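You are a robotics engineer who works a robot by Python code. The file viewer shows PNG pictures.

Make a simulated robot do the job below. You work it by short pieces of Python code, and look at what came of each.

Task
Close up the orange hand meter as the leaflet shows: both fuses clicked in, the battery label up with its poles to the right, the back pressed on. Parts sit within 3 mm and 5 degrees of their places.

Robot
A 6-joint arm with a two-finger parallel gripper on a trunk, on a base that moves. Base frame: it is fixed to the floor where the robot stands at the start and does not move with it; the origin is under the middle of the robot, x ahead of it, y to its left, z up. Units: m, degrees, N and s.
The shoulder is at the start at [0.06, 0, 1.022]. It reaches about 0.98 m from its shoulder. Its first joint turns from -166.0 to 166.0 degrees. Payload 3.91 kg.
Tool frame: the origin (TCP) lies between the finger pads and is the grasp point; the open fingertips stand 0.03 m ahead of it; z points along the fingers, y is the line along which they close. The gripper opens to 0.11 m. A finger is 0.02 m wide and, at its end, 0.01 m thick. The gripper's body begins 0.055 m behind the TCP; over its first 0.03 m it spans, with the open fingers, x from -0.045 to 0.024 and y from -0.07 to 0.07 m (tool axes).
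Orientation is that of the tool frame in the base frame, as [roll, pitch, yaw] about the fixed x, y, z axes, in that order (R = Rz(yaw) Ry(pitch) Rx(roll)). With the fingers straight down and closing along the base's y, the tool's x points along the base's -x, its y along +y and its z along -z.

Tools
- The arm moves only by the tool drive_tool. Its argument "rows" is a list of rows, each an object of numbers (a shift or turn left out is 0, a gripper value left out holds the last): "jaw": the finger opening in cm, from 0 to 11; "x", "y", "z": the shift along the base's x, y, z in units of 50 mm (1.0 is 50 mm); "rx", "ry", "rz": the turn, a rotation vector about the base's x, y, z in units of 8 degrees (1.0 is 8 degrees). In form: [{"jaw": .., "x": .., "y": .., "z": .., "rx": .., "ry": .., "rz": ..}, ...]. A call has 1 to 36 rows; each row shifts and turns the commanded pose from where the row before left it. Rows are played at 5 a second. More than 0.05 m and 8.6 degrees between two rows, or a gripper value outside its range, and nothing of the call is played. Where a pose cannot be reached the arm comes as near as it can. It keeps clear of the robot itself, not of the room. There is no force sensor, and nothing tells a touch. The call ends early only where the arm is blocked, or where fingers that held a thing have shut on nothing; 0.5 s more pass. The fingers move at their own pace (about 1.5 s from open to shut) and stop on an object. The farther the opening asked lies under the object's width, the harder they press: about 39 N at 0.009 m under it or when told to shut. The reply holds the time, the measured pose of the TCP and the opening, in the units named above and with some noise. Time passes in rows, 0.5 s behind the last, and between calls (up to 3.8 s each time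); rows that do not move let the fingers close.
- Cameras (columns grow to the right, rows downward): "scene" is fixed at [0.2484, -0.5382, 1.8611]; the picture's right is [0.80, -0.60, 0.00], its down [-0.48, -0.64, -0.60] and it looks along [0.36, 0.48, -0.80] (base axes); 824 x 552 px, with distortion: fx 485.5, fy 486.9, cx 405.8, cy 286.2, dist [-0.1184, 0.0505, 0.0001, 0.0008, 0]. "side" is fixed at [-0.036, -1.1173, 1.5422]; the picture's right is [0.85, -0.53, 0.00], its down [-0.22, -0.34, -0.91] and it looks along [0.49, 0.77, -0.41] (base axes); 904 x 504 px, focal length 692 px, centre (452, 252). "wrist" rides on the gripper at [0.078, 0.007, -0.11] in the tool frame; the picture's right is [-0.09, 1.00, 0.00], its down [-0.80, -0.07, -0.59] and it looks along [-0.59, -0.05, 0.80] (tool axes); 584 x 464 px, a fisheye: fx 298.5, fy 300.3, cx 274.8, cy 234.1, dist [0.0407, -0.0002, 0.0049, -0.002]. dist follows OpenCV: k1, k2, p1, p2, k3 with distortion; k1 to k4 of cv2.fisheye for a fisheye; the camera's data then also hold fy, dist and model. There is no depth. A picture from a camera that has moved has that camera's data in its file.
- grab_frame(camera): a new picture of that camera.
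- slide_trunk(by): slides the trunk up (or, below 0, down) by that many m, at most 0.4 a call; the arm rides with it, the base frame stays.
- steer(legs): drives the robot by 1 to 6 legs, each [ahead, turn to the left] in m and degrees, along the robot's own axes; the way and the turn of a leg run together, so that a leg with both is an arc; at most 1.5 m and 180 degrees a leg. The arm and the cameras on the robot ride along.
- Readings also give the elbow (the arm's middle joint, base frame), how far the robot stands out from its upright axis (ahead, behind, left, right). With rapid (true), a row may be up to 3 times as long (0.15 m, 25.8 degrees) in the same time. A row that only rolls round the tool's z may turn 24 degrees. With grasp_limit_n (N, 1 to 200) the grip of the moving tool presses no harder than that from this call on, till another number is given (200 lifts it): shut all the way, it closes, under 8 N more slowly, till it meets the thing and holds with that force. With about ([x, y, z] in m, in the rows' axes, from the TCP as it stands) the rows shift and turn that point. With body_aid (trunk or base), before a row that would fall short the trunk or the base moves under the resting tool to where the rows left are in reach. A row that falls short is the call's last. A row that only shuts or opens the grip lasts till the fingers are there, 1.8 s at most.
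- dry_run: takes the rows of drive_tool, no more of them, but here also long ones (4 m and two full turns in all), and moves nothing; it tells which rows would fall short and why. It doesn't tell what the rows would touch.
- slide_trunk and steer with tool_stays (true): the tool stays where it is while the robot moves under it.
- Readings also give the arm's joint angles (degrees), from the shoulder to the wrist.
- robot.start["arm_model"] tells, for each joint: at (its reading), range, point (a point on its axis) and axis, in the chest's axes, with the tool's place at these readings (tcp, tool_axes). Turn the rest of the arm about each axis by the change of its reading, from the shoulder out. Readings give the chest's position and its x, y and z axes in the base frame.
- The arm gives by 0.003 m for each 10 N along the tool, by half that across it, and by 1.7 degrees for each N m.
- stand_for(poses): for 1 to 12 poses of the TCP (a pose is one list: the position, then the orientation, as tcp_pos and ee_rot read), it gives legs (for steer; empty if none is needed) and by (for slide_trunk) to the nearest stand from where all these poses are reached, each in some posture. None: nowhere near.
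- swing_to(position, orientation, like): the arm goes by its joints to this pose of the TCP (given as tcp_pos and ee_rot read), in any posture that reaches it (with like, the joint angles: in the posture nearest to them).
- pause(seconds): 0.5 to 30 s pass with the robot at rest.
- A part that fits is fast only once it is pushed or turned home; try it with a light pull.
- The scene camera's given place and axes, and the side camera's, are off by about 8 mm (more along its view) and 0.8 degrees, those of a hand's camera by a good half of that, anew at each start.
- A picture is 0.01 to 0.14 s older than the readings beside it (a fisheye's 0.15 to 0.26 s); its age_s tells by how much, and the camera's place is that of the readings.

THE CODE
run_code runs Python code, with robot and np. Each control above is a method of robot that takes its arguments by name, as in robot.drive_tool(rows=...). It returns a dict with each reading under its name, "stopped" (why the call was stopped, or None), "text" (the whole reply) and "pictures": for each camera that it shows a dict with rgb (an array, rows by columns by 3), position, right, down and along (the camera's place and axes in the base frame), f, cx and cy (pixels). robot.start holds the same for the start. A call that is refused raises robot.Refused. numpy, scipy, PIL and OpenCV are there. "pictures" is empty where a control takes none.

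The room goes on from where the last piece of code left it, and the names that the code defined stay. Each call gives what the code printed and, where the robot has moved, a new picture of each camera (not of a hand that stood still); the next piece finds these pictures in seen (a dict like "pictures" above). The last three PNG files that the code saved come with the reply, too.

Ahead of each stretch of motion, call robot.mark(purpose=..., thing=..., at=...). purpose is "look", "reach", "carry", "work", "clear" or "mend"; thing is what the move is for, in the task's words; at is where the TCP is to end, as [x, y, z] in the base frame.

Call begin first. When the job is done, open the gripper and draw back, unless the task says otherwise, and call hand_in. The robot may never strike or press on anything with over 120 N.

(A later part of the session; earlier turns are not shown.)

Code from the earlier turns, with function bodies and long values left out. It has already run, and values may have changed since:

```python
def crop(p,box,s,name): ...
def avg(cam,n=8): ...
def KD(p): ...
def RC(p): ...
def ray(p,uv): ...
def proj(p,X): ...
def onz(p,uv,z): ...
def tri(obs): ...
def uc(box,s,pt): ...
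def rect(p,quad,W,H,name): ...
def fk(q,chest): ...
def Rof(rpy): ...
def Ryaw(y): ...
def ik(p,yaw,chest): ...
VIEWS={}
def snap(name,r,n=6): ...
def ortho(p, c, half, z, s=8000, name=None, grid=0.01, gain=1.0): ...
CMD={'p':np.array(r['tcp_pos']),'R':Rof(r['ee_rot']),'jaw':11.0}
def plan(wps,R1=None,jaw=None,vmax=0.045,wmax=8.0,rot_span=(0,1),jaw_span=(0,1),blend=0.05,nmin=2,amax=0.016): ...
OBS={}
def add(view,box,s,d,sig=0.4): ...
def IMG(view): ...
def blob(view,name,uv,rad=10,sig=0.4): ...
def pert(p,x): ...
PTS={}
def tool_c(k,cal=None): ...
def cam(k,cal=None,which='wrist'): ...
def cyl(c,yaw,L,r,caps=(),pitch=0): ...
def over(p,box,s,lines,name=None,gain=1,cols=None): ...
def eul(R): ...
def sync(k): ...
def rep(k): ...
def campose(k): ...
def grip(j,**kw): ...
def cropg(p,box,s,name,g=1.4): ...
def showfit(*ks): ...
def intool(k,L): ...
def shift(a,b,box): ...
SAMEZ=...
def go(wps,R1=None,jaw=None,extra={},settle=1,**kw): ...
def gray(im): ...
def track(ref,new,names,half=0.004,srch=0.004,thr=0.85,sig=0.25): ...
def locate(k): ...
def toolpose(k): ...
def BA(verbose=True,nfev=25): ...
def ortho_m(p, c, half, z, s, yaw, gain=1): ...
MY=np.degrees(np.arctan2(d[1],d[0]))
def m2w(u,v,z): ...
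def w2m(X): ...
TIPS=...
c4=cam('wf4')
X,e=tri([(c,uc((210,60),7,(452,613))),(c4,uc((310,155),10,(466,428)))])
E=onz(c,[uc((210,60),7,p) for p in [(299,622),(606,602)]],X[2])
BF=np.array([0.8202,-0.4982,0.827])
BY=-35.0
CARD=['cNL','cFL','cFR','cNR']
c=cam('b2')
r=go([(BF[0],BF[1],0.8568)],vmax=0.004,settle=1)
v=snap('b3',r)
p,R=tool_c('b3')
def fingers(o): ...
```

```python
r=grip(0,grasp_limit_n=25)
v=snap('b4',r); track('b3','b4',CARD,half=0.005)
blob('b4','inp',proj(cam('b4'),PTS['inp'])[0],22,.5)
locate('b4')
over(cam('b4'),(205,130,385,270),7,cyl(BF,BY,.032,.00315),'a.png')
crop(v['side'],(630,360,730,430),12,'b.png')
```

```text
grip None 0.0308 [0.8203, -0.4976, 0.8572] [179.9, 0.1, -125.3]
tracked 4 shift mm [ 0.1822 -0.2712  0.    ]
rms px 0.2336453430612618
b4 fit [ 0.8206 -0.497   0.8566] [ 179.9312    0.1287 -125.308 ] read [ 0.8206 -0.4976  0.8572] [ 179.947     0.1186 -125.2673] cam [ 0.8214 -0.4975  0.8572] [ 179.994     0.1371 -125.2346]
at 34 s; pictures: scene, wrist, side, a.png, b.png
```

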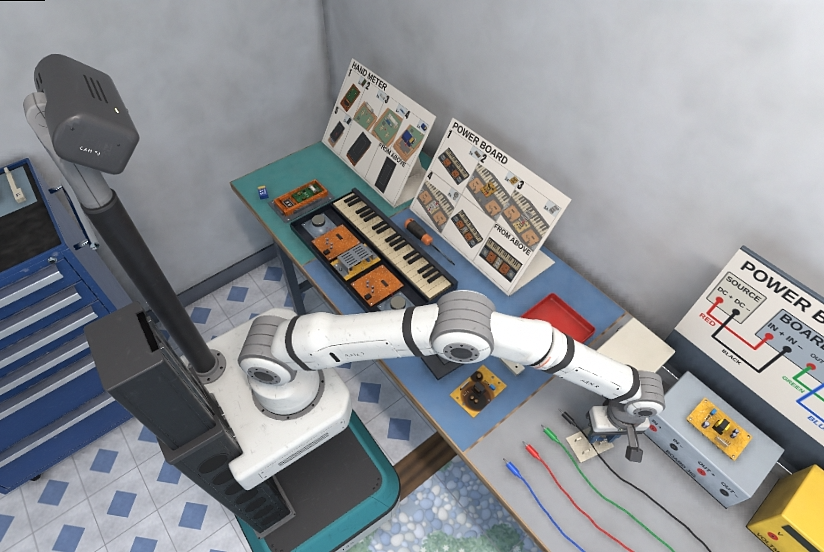

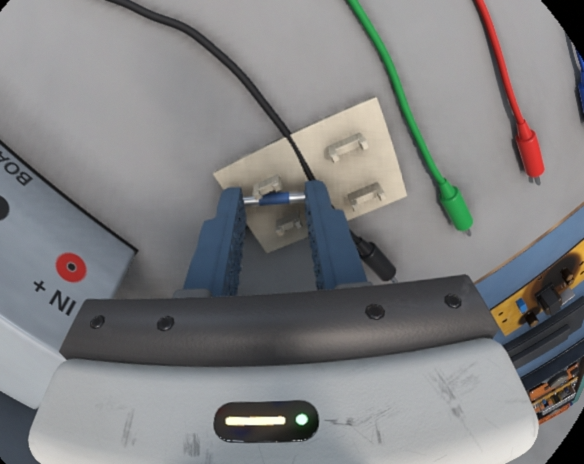

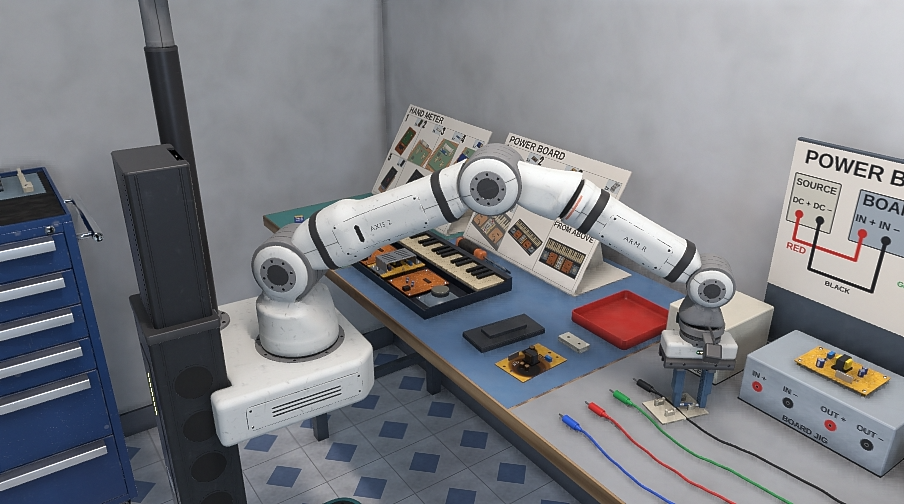

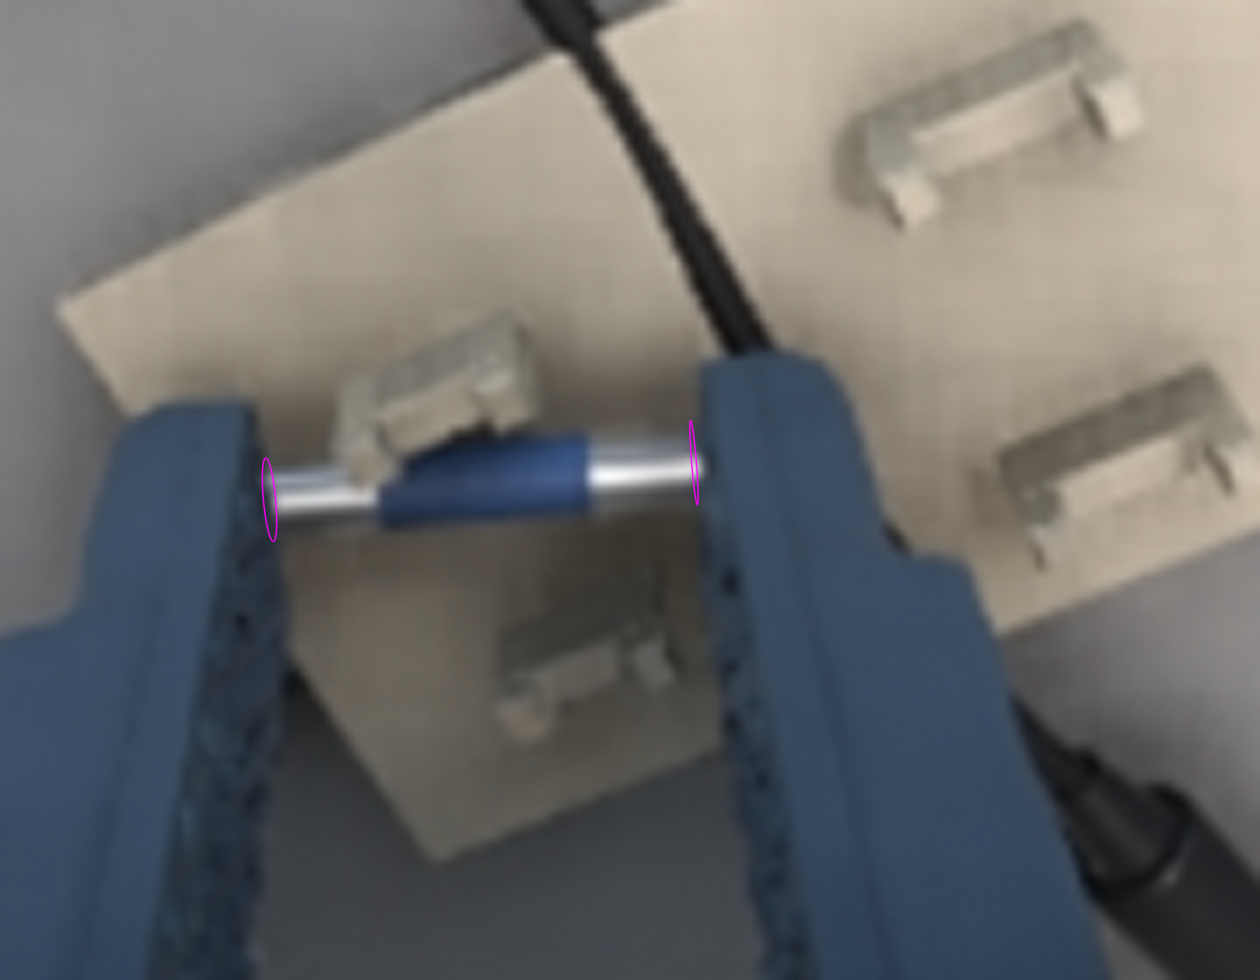

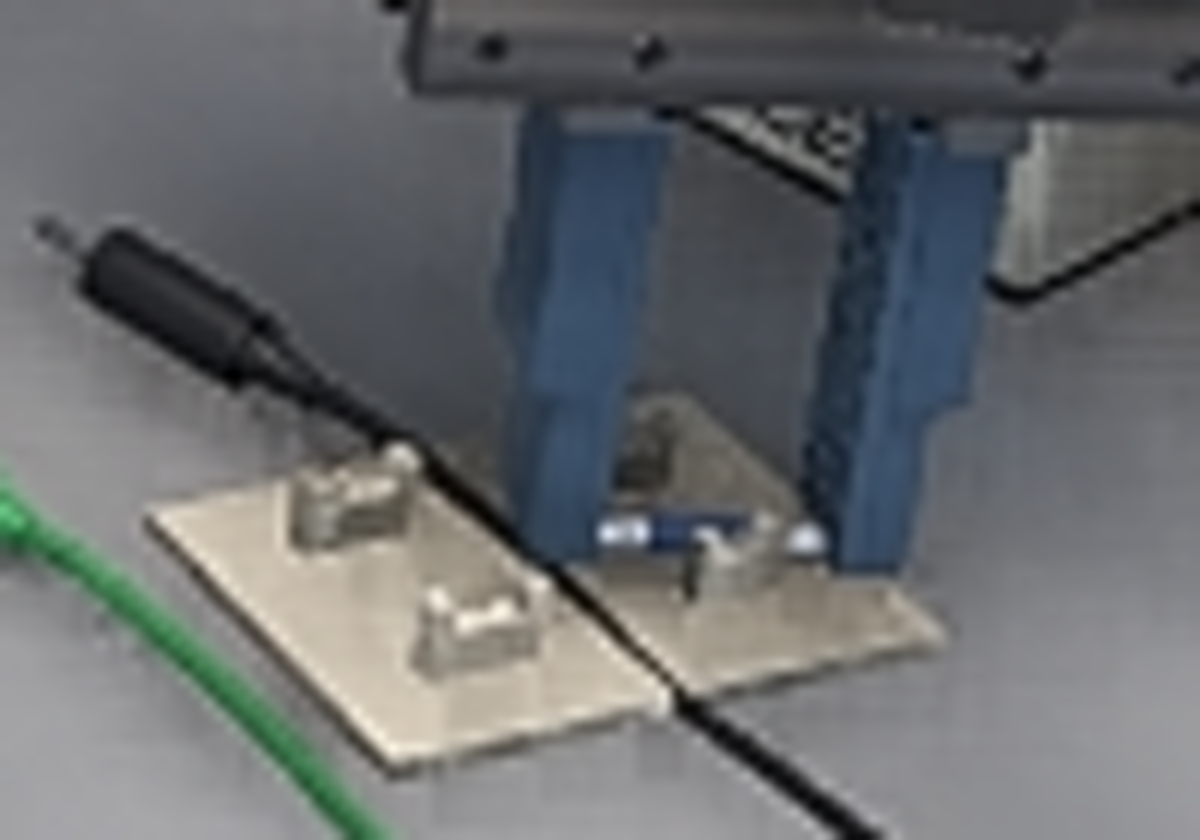

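```python
p,R=tool_c('b4'); FT=R.T@(BF-p); FT[1]=0; print(FT)
sync('b4')
MC=np.mean([PTS[n] for n in ('rNL','rNR','rFL','rFR')],0)
KB=m2w(0.003,0,0.8417); Rb=Ryaw(180+MY); tgt=KB-Rb@FT; print(KB,tgt)
robot.mark(purpose='carry',thing='blue fuse',at=[tgt[0],tgt[1],0.915])
r=go([CMD['p']+[0.0017,0.0025,0.025]],vmax=0.012,settle=0)
w=avg('wrist',3)[0]; cc,sh=shift(VIEWS['b4']['wrist'],w,(264,192,302,206)); print(cc,sh)
crop(w,(205,130,385,270),5,'c.png')
if abs(r['opening']-0.0308)<0.0006 and np.abs(sh).max()<1.0:
    p0=CMD['p']
    wps=[(p0[0],p0[1],0.99),(0.70,0.0,1.0),(tgt[0],tgt[1],0.98),(tgt[0],tgt[1],0.915)]
    r=go(wps,Rb,rot_span=(.1,.9),blend=0.08,settle=2)
    v=snap('n1',r)
    cropg(v['wrist'],(190,20,400,250),5,'a.png',1.3)
    crop(v['scene'],(260,130,360,240),9,'b.png')
```

```text
[0.0012 0.     0.0296]
sync: actual-cmd [ 0.3698  1.1697 -0.2039] [ 0.0192  0.0557 -0.2275]
[0.6545 0.558  0.8417] [0.6557 0.5581 0.8713]
4 rows; stopped: None cmd [ 0.8223 -0.4945  0.8816] tcp [0.8214, -0.4967, 0.8841] [179.9, 0.1, -125.3] open 0.0308 q [44.6, 56.1, 0.0, 59.3, 0.1, 64.6, -99.7] chest [0.2617, -0.001, 1.0209]
0.907 [ 0.1501 -0.1926]
32 rows; stopped: None cmd [0.6557 0.5581 0.915 ] tcp [0.6536, 0.5567, 0.9158] [180.0, 0.0, -176.7] open 0.0308 q [-59.5, 45.0, 0.0, 75.9, 0.0, 59.1, 56.0] chest [0.2616, -0.0009, 1.0209]
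at 41 s; pictures: scene, wrist, side, c.png, a.png, b.png
```

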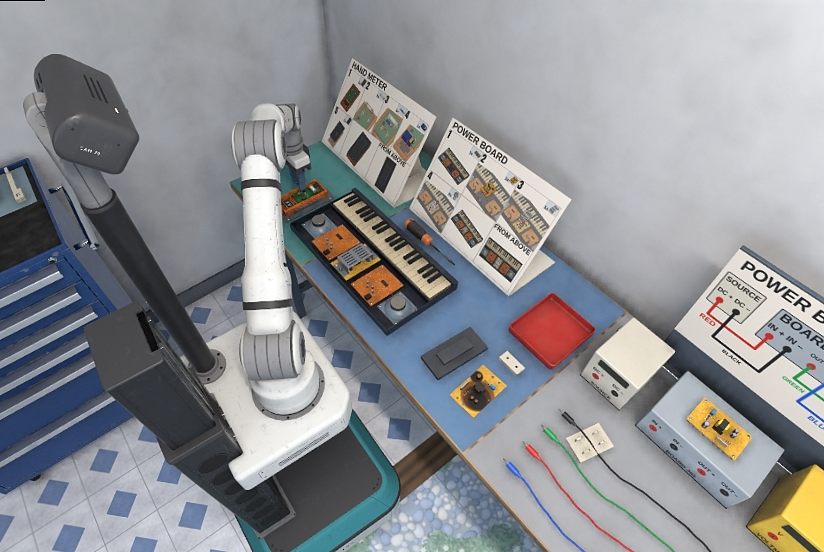

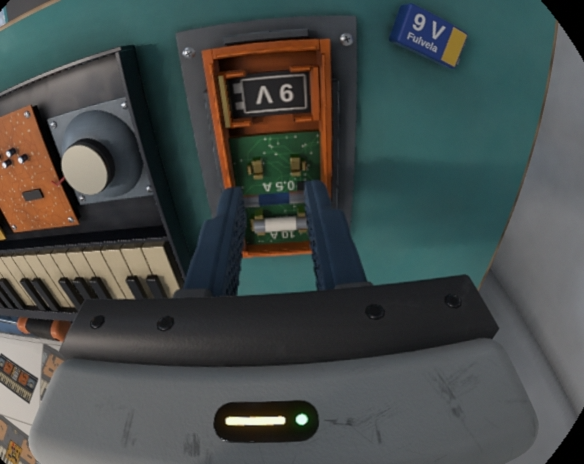

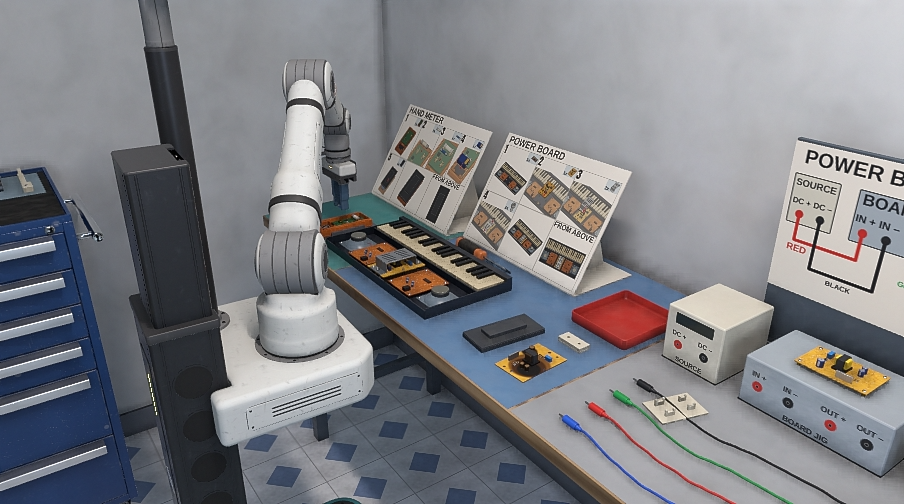

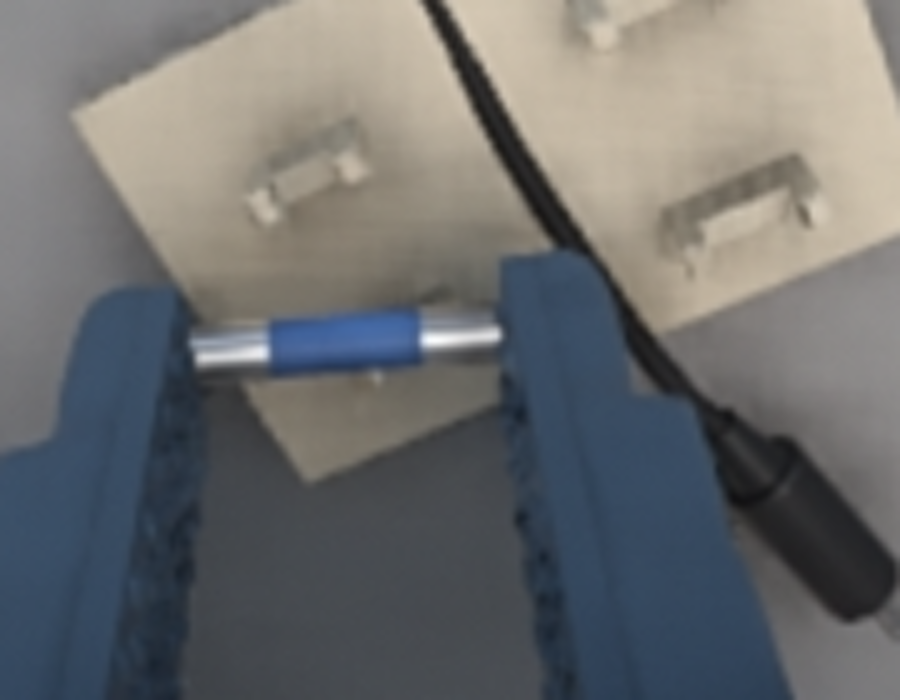

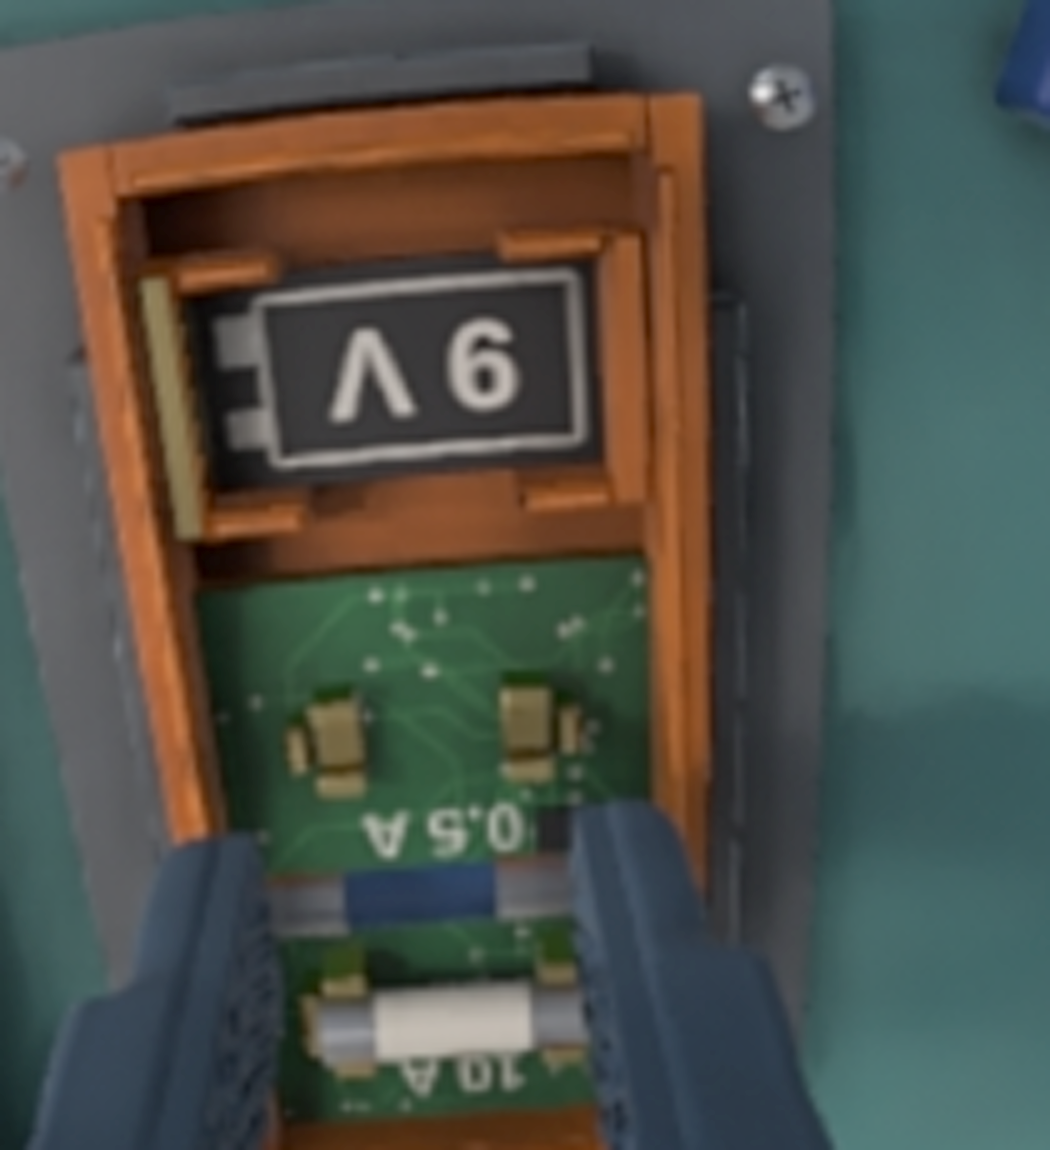

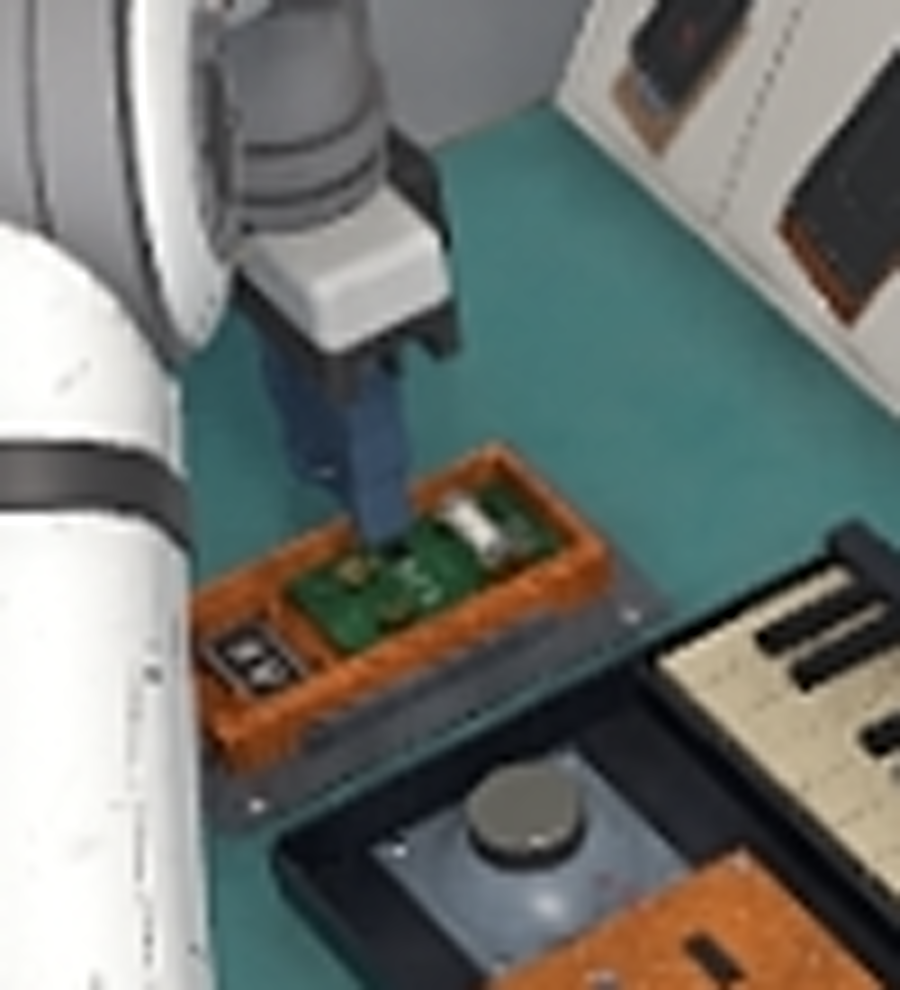

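```python
w=VIEWS['n1']['wrist']
cropg(w,(175,15,360,140),7,'a.png',1.3); cropg(w,(225,125,335,265),9,'b.png',1.5); cropg(w,(380,0,480,80),12,'c.png',1.4)
track('m2','n1',[n for n in OBS if n[0]=='v']+['bo1','bo2','sNL'],thr=0.7)
```

```text
tracked 8 shift mm [ 0.1908 -0.6483  0.    ]
at 41 s; pictures: a.png, b.png, c.png
```

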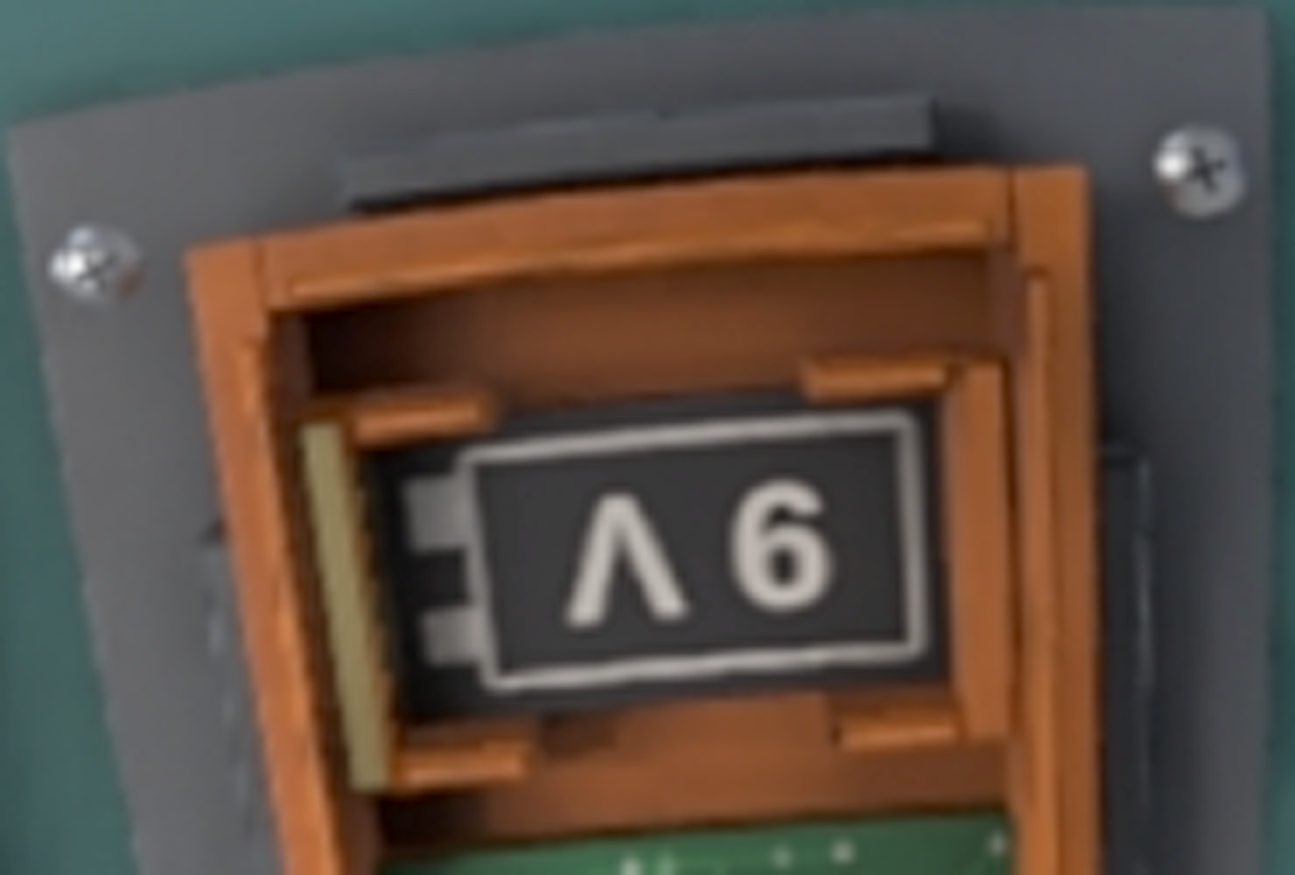

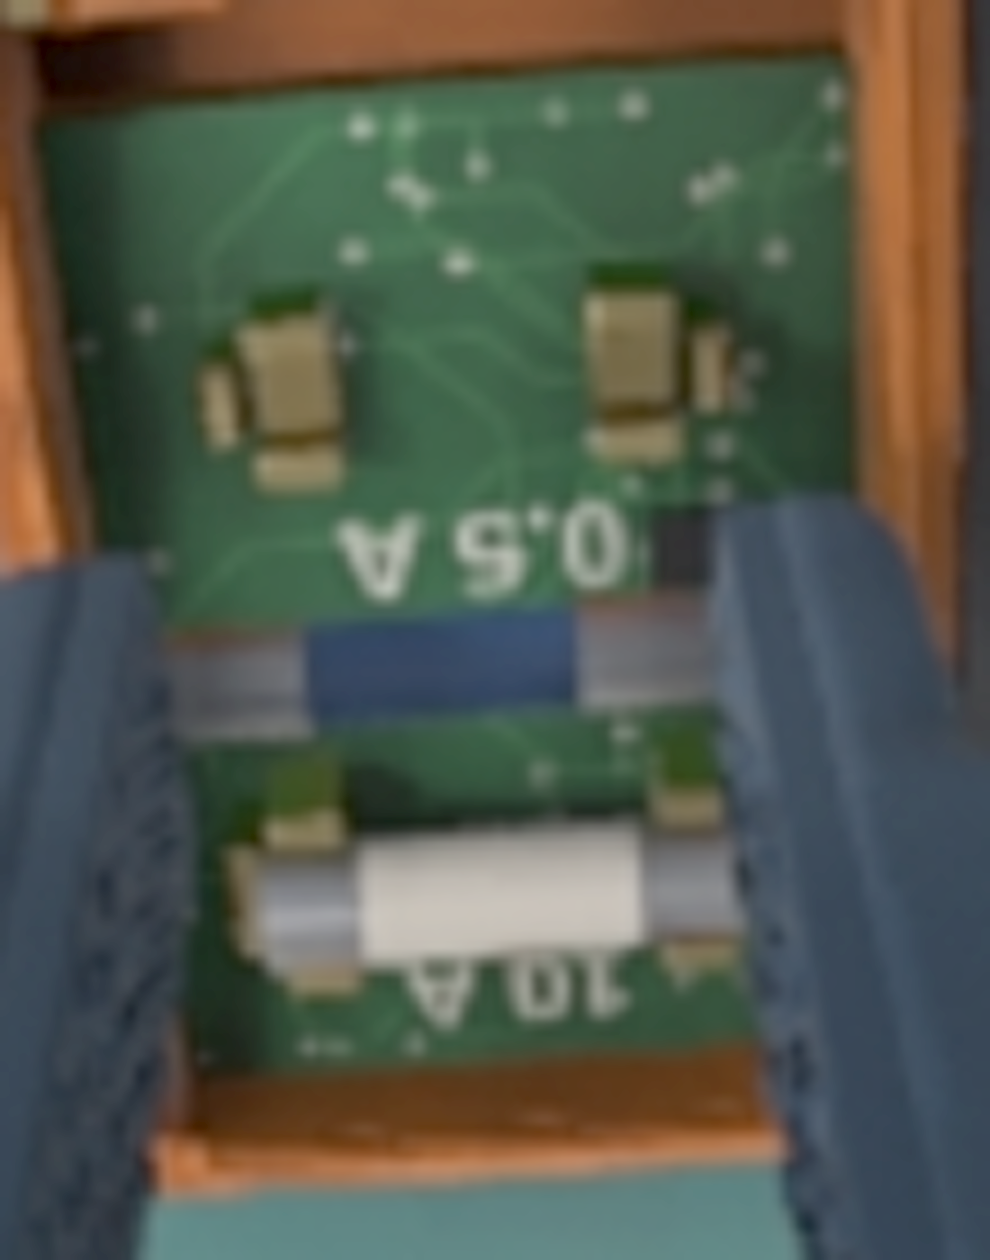

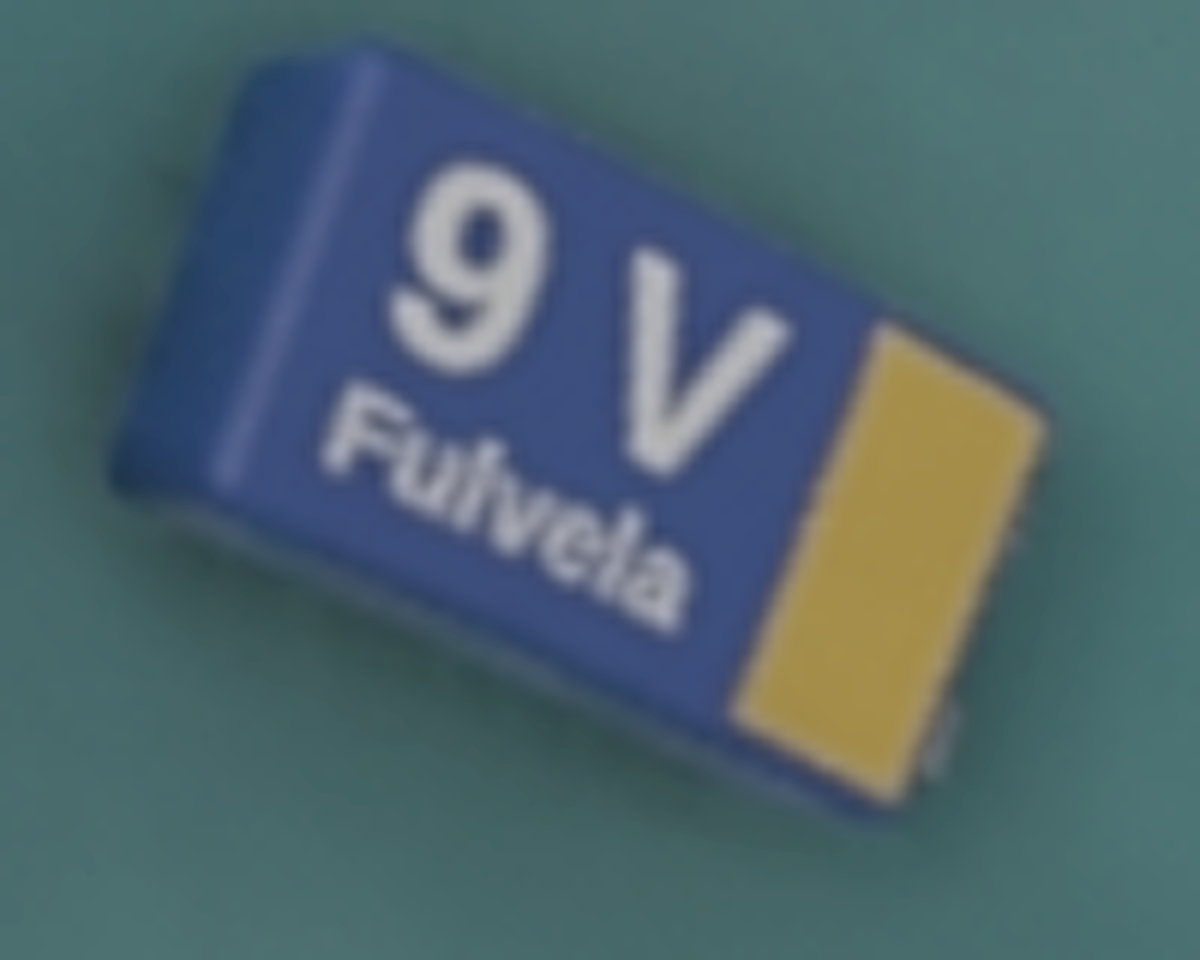

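```python
add('n1',(175,15),7,dict(rNR=(186,250),rNL=(1087,166),sNL=(1202,171),sNR=(97,265),pNR=(6,131),pNL=(1268,7)),0.35)
add('n1',(175,15),7,dict(bo1=(465,458),bo2=(492,685),bLn=(805,382),bLf=(840,738),bRn=(487,412),bRf=(528,764),bPn=(300,426),bPf=(353,792),bEn=(1002,364),bEf=(1008,736)),0.5)
add('n1',(225,125),9,dict(v3=(361,126),v1=(633,105),v2=(478,163),v4=(353,252),v14=(458,263),v5=(775,252),kbRe=(220,405),kbLe=(710,369),kbRf=(298,470),kbLf=(634,444),rFR=(152,1200)),0.3)
add('n1',(225,125),9,dict(kwLn=(690,807),kwRn=(304,831),kwRf=(324,978),kbLn=(631,308),kbRn=(285,336)),0.45)
SAMEZ+=[['kbRe','kbLe']]; 
for g in SAMEZ:
    if g[0]=='kwLn': g+=['kwRn','kwRf']
for n in OBS:
    if n[0] in 'srp':
        for k in ('m3','m4'): OBS[n].pop(k,None)
BA(False,nfev=12); showfit('m5','n1')
MC=np.mean([PTS[n] for n in ('rNL','rNR','rFL','rFR')],0)
d=PTS['rFL']+PTS['rFR']-PTS['rNL']-PTS['rNR']; MY=np.degrees(np.arctan2(d[1],d[0])); print(MC,MY)
for n in PTS:
    if n[0] in 'rkbsp' or n in('v1','v14'): print(n,w2m(PTS[n])*1000,{k:np.round(proj(cam(k),PTS[n])[0]-o[0],1).tolist() for k,o in OBS[n].items() if k in('m1','m2','n1')})
over(cam('n1'),(225,125,335,265),9,intool('n1',cyl(FT,90,.032,.00315,(-.008,.008))),'a.png',gain=1.5)
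```

```text
cost 119.8098105992148 dof 533
S [1.8614 4.988  0.3932] [-0.0451 -0.7661  1.06  ] sd [2.8 2.2 2.2] [0.1  0.14 0.07]
D [ 0.0359 16.0829  3.3723] [-0.2547  0.1438 -0.1871] sd [3.3 1.7 3.8] [0.09 0.18 0.1 ]
M [ 1.1094 -0.6957  3.87  ] [-0.2917 -0.1323  0.0695] sd [0.3 0.2 0.4] [0.07 0.09 0.07]
T [-0.5108  0.7462]
b1 [ 0.06 -0.08  0.23] [ 0.02  0.01 -0.07]
b2 [ 0.54  0.21 -0.91] [-0.03 -0.05  0.17]
b3 [0.2  0.05 1.11] [ 0.01  0.01 -0.04]
b4 [-0.15  0.24 -0.57] [ 0.02  0.02 -0.08]
m1 [-0.1  -0.28  3.22] [0.06 0.06 0.01]
m2 [ 1.09 -0.64  2.66] [0.1  0.16 0.1 ]
m3 [0.1  0.46 0.36] [-0.01  0.05  0.1 ]
m4 [-0.49  0.13  0.19] [ 0.02 -0.07 -0.17]
m5 [ 0.53 -0.13 -0.1 ] [-0.   -0.04 -0.14]
m6 [ 0.19  0.05 -0.53] [-0.01  0.02  0.06]
m7 [-0.35 -0.18  0.22] [0.01 0.03 0.03]
n1 [-0.59 -0.11 -0.74] [-0.04 -0.03  0.03]
stand [1.14 0.05 0.27] [-0.    0.01  0.04]
start [0.03 0.12 0.1 ] [ 0.05  0.   -0.01]
wf1 [0.23 0.99 0.11] [0.02 0.07 0.51]
wf2 [-0.02 -0.22  2.78] [-0.07 -0.11  0.03]
wf3 [-0.87 -0.17  0.39] [-0.01  0.03  0.03]
wf4 [-0.38 -0.21  0.25] [-0.   -0.01 -0.03]
m5 fit [0.6974 0.5617 0.8684] [179.8952  -0.0154  93.1357] read [0.6969 0.5618 0.8685] [179.9357  -0.0194  93.2753] cam [0.6976 0.5615 0.8676] [179.9714  -0.0388  93.2505]
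n1 fit [0.6528 0.5562 0.9152] [-179.9442    0.0161 -176.6457] read [0.6533 0.5563 0.9159] [-179.9908   -0.0148 -176.6737] cam [0.6527 0.5553 0.9162] [-179.9817   -0.0296 -176.6474]
[0.6514 0.5578 0.8435] 3.121895082479207
sNR [-76.1722 -48.8019 824.9034] {'m1': [-0.5, -1.4], 'n1': [-0.4, 0.2]}
sFR [ 73.3573 -50.7436 824.9202] {'m1': [-0.0, 0.0]}
sNL [-75.5223  49.327  824.9686] {'m1': [-0.1, -0.1], 'm2': [0.1, -0.2], 'n1': [-0.2, -0.1]}
rNL [-75.9571  35.8696 843.4639] {'m1': [-0.1, -0.0], 'm2': [-0.5, -0.0], 'n1': [-0.2, 0.4]}
pNL [-90.1044  55.9041 823.4503] {'m1': [-0.5, -0.2], 'm2': [-0.2, -0.2], 'n1': [-0.5, 0.4]}
pNR [-90.0824 -55.2547 823.1999] {'m1': [0.2, 0.1], 'n1': [0.0, -0.1]}
rFL [ 76.5699  35.7473 843.5744] {'m1': [-0.1, 0.1], 'm2': [0.1, -0.1]}
rFR [ 75.7675 -35.7473 843.5933] {'m1': [-0.2, -0.5], 'm2': [-0.1, -0.5], 'n1': [-1.8, 0.4]}
rNR [-76.3803 -35.8696 843.5502] {'m1': [0.1, -0.1], 'm2': [0.2, 0.2], 'n1': [0.1, -0.2]}
v1 [-15.5901  13.5397 834.0151] {'m1': [0.1, 0.2], 'm2': [0.0, 0.1], 'n1': [0.3, -0.1]}
sFL [ 75.4387  48.683  824.9655] {'m1': [-0.1, -0.0], 'm2': [0.0, 0.0]}
kwLn [ 38.9737  14.6385 842.8778] {'m1': [0.2, -0.0], 'm2': [-0.0, 0.1], 'n1': [0.2, -0.3]}
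kwLf [ 53.2899  14.8218 842.8578] {'m1': [-0.2, -0.2], 'm2': [0.1, 0.1]}
kbLn [ -2.2809  11.8744 840.9057] {'m1': [0.3, -0.2], 'm2': [0.0, 0.0], 'n1': [-0.2, 0.4]}
kbLf [  7.903   11.7983 841.0532] {'m1': [-0.6, -0.5], 'm2': [-0.0, 0.0], 'n1': [0.2, -0.4]}
kbRn [ -2.4955 -13.2629 840.9999] {'m1': [0.2, -0.0], 'm2': [-0.0, -0.1], 'n1': [-0.4, 0.1]}
kbRf [  8.182  -13.2433 840.9324] {'m1': [-0.3, -0.6], 'm2': [-0.0, -0.1], 'n1': [0.1, -0.1]}
kbRe [  2.5501 -18.5737 840.858 ] {'m1': [-0.1, 0.1], 'm2': [0.1, -0.0], 'n1': [-0.2, 0.2]}
kbLe [  2.8387  17.5445 840.7723] {'m1': [-0.2, 0.2], 'm2': [-0.0, 0.0], 'n1': [0.0, 0.1]}
v14 [ -4.438   -0.2132 834.0816] {'m2': [-0.0, 0.1], 'm1': [0.2, 0.1], 'n1': [0.1, -0.1]}
bLn [-59.5689  12.7505 842.8589] {'m1': [0.0, 0.6], 'm2': [0.2, 0.4], 'n1': [0.6, -0.1]}
bLf [-28.7068  13.1679 842.8937] {'m1': [0.1, -0.3], 'm2': [-0.4, -0.0], 'n1': [-0.3, 0.2]}
bRn [-59.4937 -13.6722 842.9467] {'m1': [-0.1, 0.1], 'm2': [-0.1, -0.8], 'n1': [-0.3, 0.1]}
bRf [-28.9098 -13.6268 842.9235] {'m1': [-0.1, 2.0], 'm2': [0.2, -0.8], 'n1': [0.1, -0.0]}
bPn [-60.5084 -28.8717 843.5413] {'m1': [0.3, -0.3], 'm2': [0.1, 0.0], 'n1': [-0.1, -0.1]}
bPf [-28.1999 -29.093  843.4758] {'m1': [-0.2, 0.3], 'm2': [0.0, 0.1], 'n1': [0.2, 0.1]}
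bEn [-60.2528  28.5102 843.1751] {'m1': [0.3, -0.3], 'm2': [0.1, 0.3], 'n1': [0.1, -0.2]}
bEf [-28.1924  28.0841 843.1461] {'m1': [-0.3, 0.3], 'm2': [0.5, 0.2], 'n1': [0.4, -0.1]}
bo1 [-54.6286 -16.6906 832.4788] {'m1': [0.8, 0.2], 'm2': [0.2, 0.1], 'n1': [0.4, -0.1]}
bo2 [-34.1787 -16.9085 832.6118] {'m1': [-0.5, 0.4], 'm2': [0.1, -0.1], 'n1': [0.3, -0.5]}
kwRn [ 38.7829 -16.288  842.8609] {'m1': [-0.0, 0.0], 'n1': [0.0, 0.0]}
kwRf [ 53.2205 -16.3639 842.8801] {'m1': [0.0, -0.0], 'n1': [-0.0, -0.1]}
at 41 s; pictures: a.png
```

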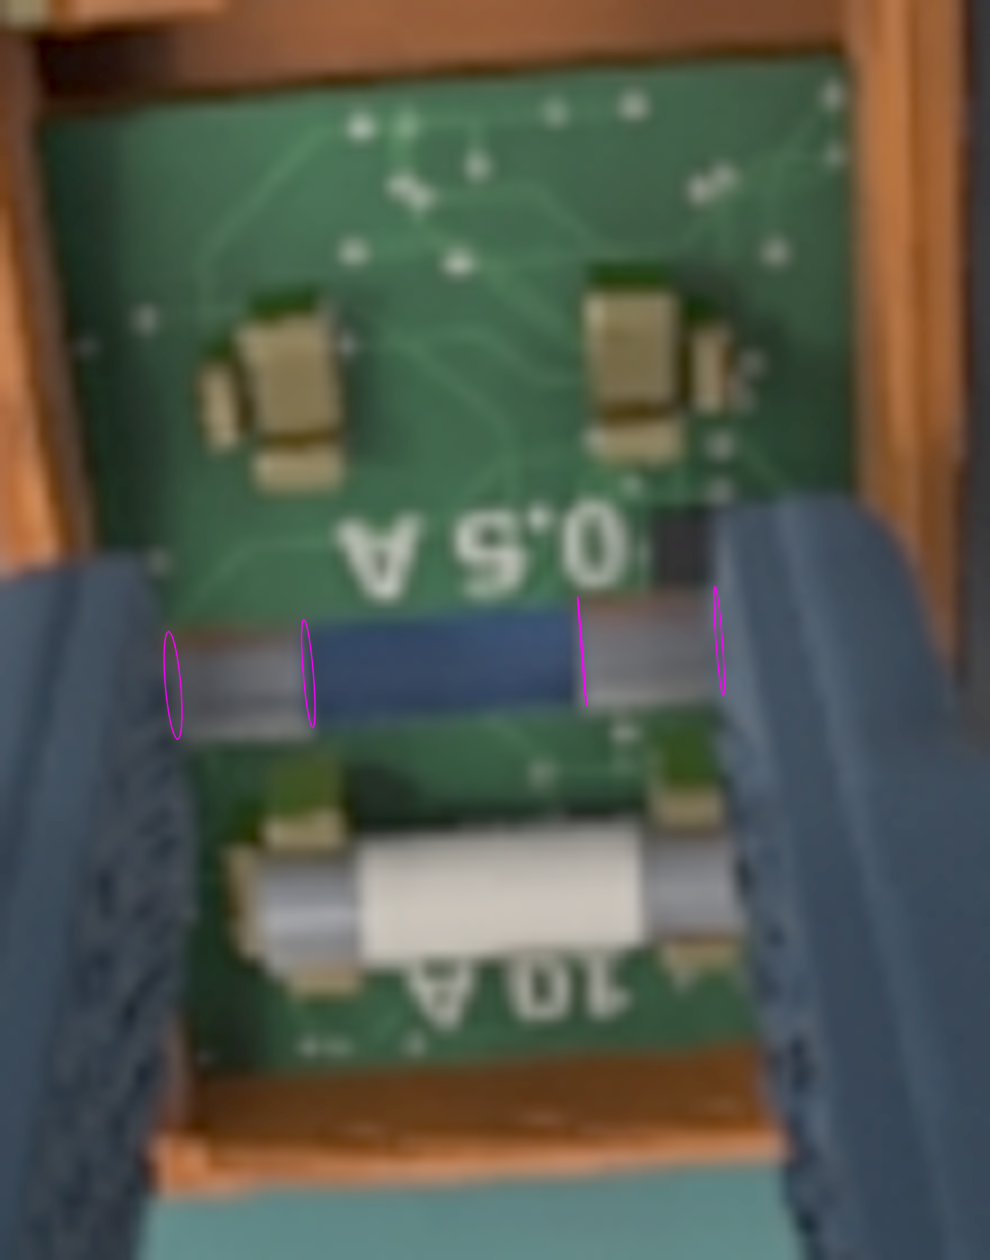

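```python
X,e=tri([(cam('n1'),uc((225,125),9,(501,894))),(cam('m7'),uc((240,143),10,(338,604)))]); print('white seated',w2m(X)*1000,e)
FT=np.array([0.0011,-0.0002,0.0296])
KB=m2w(0.0028,-0.0006,0.846); Rb=Ryaw(180+MY); tgt=KB-Rb@FT; print(tgt)
sync('n1')
robot.mark(purpose='carry',thing='blue fuse',at=list(tgt))
r=go([tgt+[0,0,0.015],tgt],Rb,vmax=0.012,settle=2)
NET=[n for n in OBS if 'n1' in OBS[n] and n in PTS and (n[0]=='v' or n[:2] in('bo','sN','rN'))]
v=snap('n2',r); track('n1','n2',NET); locate('n2')
p,R=tool_c('n2'); print('fuse',w2m(p+R@FT)*1000)
seat=cyl(m2w(0.0028,-0.0006,(p+R@FT)[2]),90+MY,.032,.00315)
over(cam('n2'),(215,150,335,265),9,seat,'a.png',gain=1.7)
```

```text
white seated [ 45.8322  -0.8862 843.039 ] [array([ 0.3, -0.3]), array([0.4, 0.5])]
[0.6553 0.5576 0.8756]
sync: actual-cmd [-2.9339 -1.887   0.1733] [-0.0548 -0.0191  0.3565]
8 rows; stopped: None cmd [0.6553 0.5576 0.8756] tcp [0.6569, 0.5572, 0.8765] [180.0, -0.1, -176.7] open 0.0308 q [-59.4, 48.3, 0.0, 76.1, 0.1, 55.6, 55.8] chest [0.2616, -0.0008, 1.0209]
tracked 14 shift mm [ 1.0173 -0.4482  0.    ]
rms px 0.22405779490617866
n2 fit [0.656  0.5578 0.8757] [-179.9585   -0.0924 -176.6106] read [0.6568 0.5573 0.8765] [-179.9589   -0.0999 -176.6836] cam [0.6564 0.5577 0.8765] [-179.9178   -0.0997 -176.6672]
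fuse [  3.4053  -0.4882 846.0978]
at 43 s; pictures: scene, wrist, side, a.png
```

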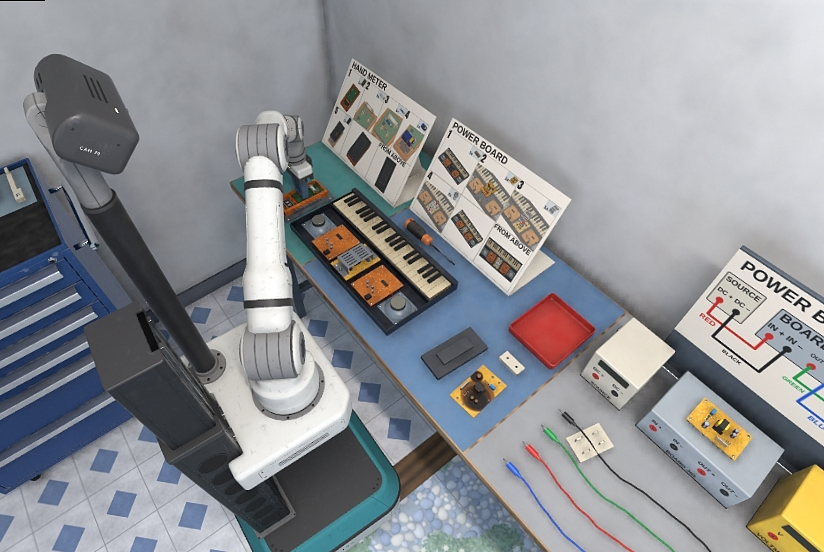

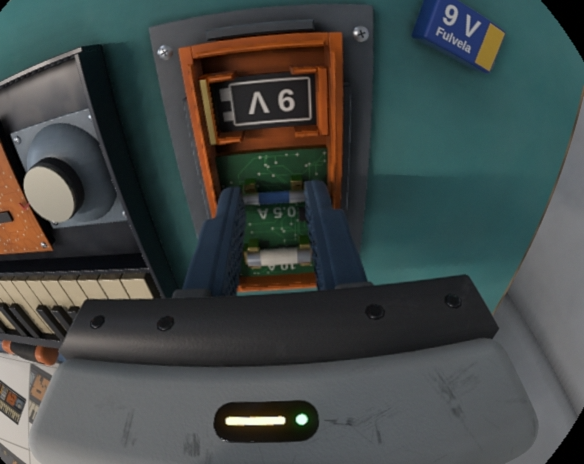

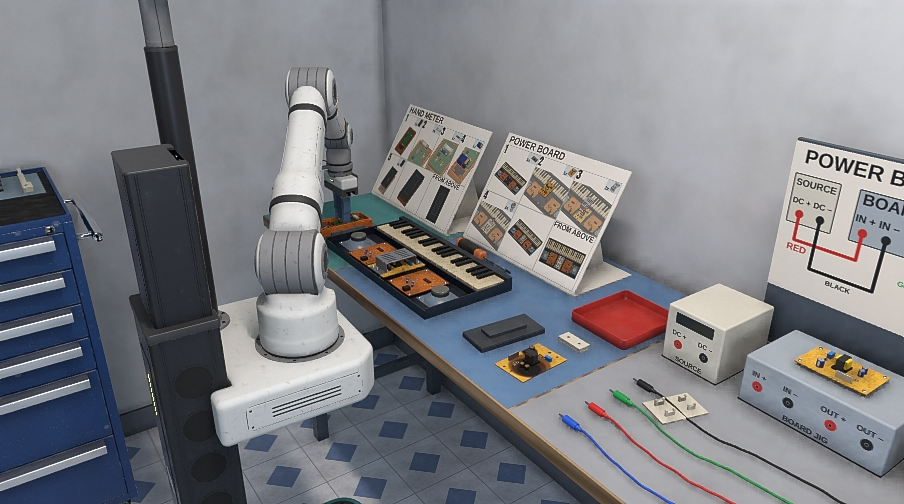

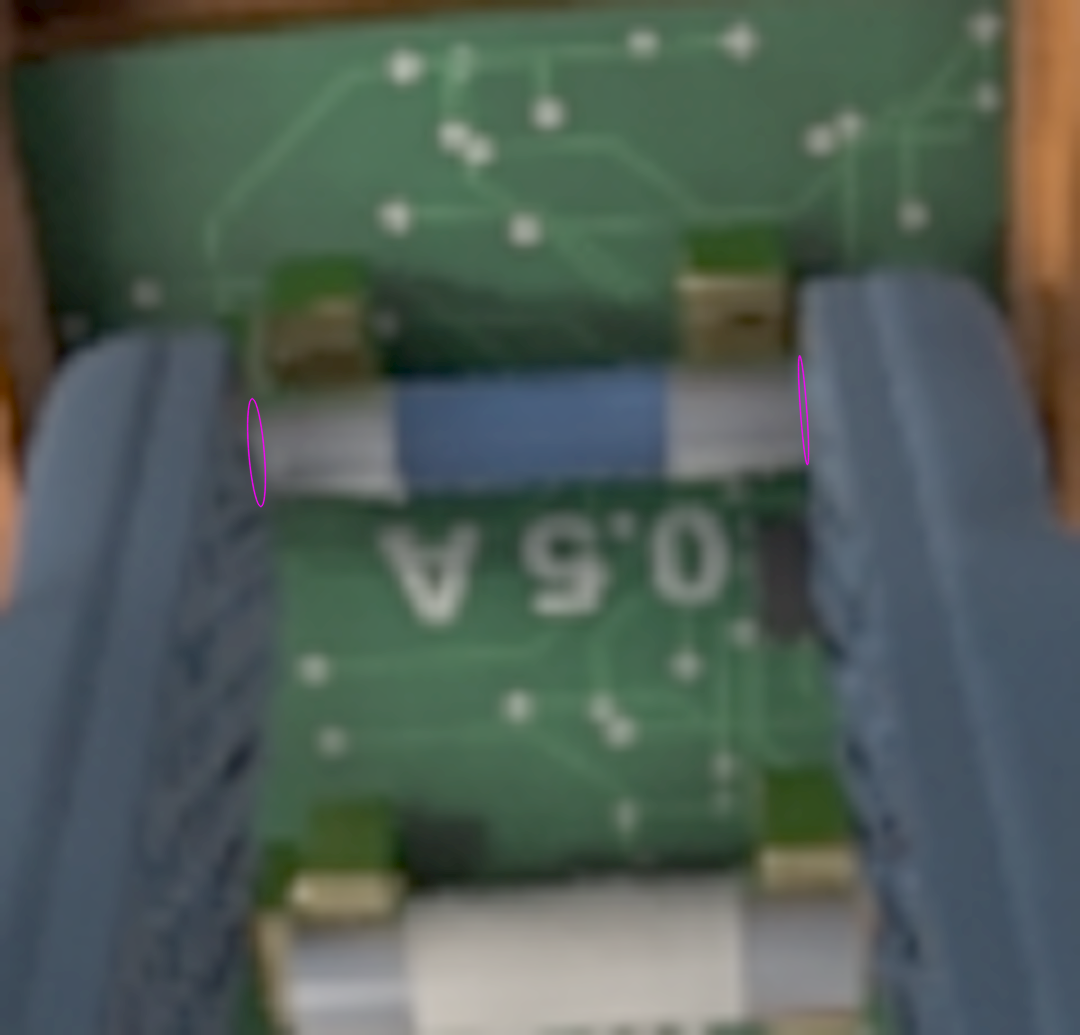

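```python
sync('n2')
tgt=m2w(0.0028,-0.0006,0.841)-Rb@FT
robot.mark(purpose='work',thing='blue fuse',at=list(tgt))
r=go([tgt+[0,0,0.002],tgt-[0,0,0.0045]],vmax=0.003,blend=0.002)
v=snap('n3',r); track('n2','n3',NET); locate('n3')
p,R=tool_c('n3'); print('fuse',w2m(p+R@FT)*1000, shift(VIEWS['n2']['wrist'],v['wrist'],(252,194,298,203)))
over(cam('n3'),(215,150,335,265),9,cyl(m2w(0.0028,-0.0006,0.841),90+MY,.032,.00315),'a.png',gain=1.7)
```

```text
sync: actual-cmd [0.6434 0.1739 0.0958] [-0.0466  0.0899  0.2676]
7 rows; stopped: None cmd [0.6553 0.5576 0.8661] tcp [0.6566, 0.5589, 0.872] [180.0, 0.0, -176.6] open 0.0308 q [-59.4, 48.8, 0.0, 75.9, 0.0, 55.3, 55.8] chest [0.2627, -0.0003, 1.0221]
tracked 13 shift mm [0.3658 0.3369 0.    ]
rms px 0.23354925303457247
n3 fit [0.6559 0.5584 0.872 ] [ 179.9939   -0.0342 -176.5809] read [0.6563 0.5587 0.872 ] [ 179.9749   -0.0266 -176.6146] cam [0.6556 0.5581 0.8721] [ 179.9499   -0.0532 -176.6292]
fuse [  3.4304   0.1007 842.3575] (0.991, array([-0.0422, -0.443 ], dtype=float32))
at 45 s; pictures: scene, wrist, side, a.png
```

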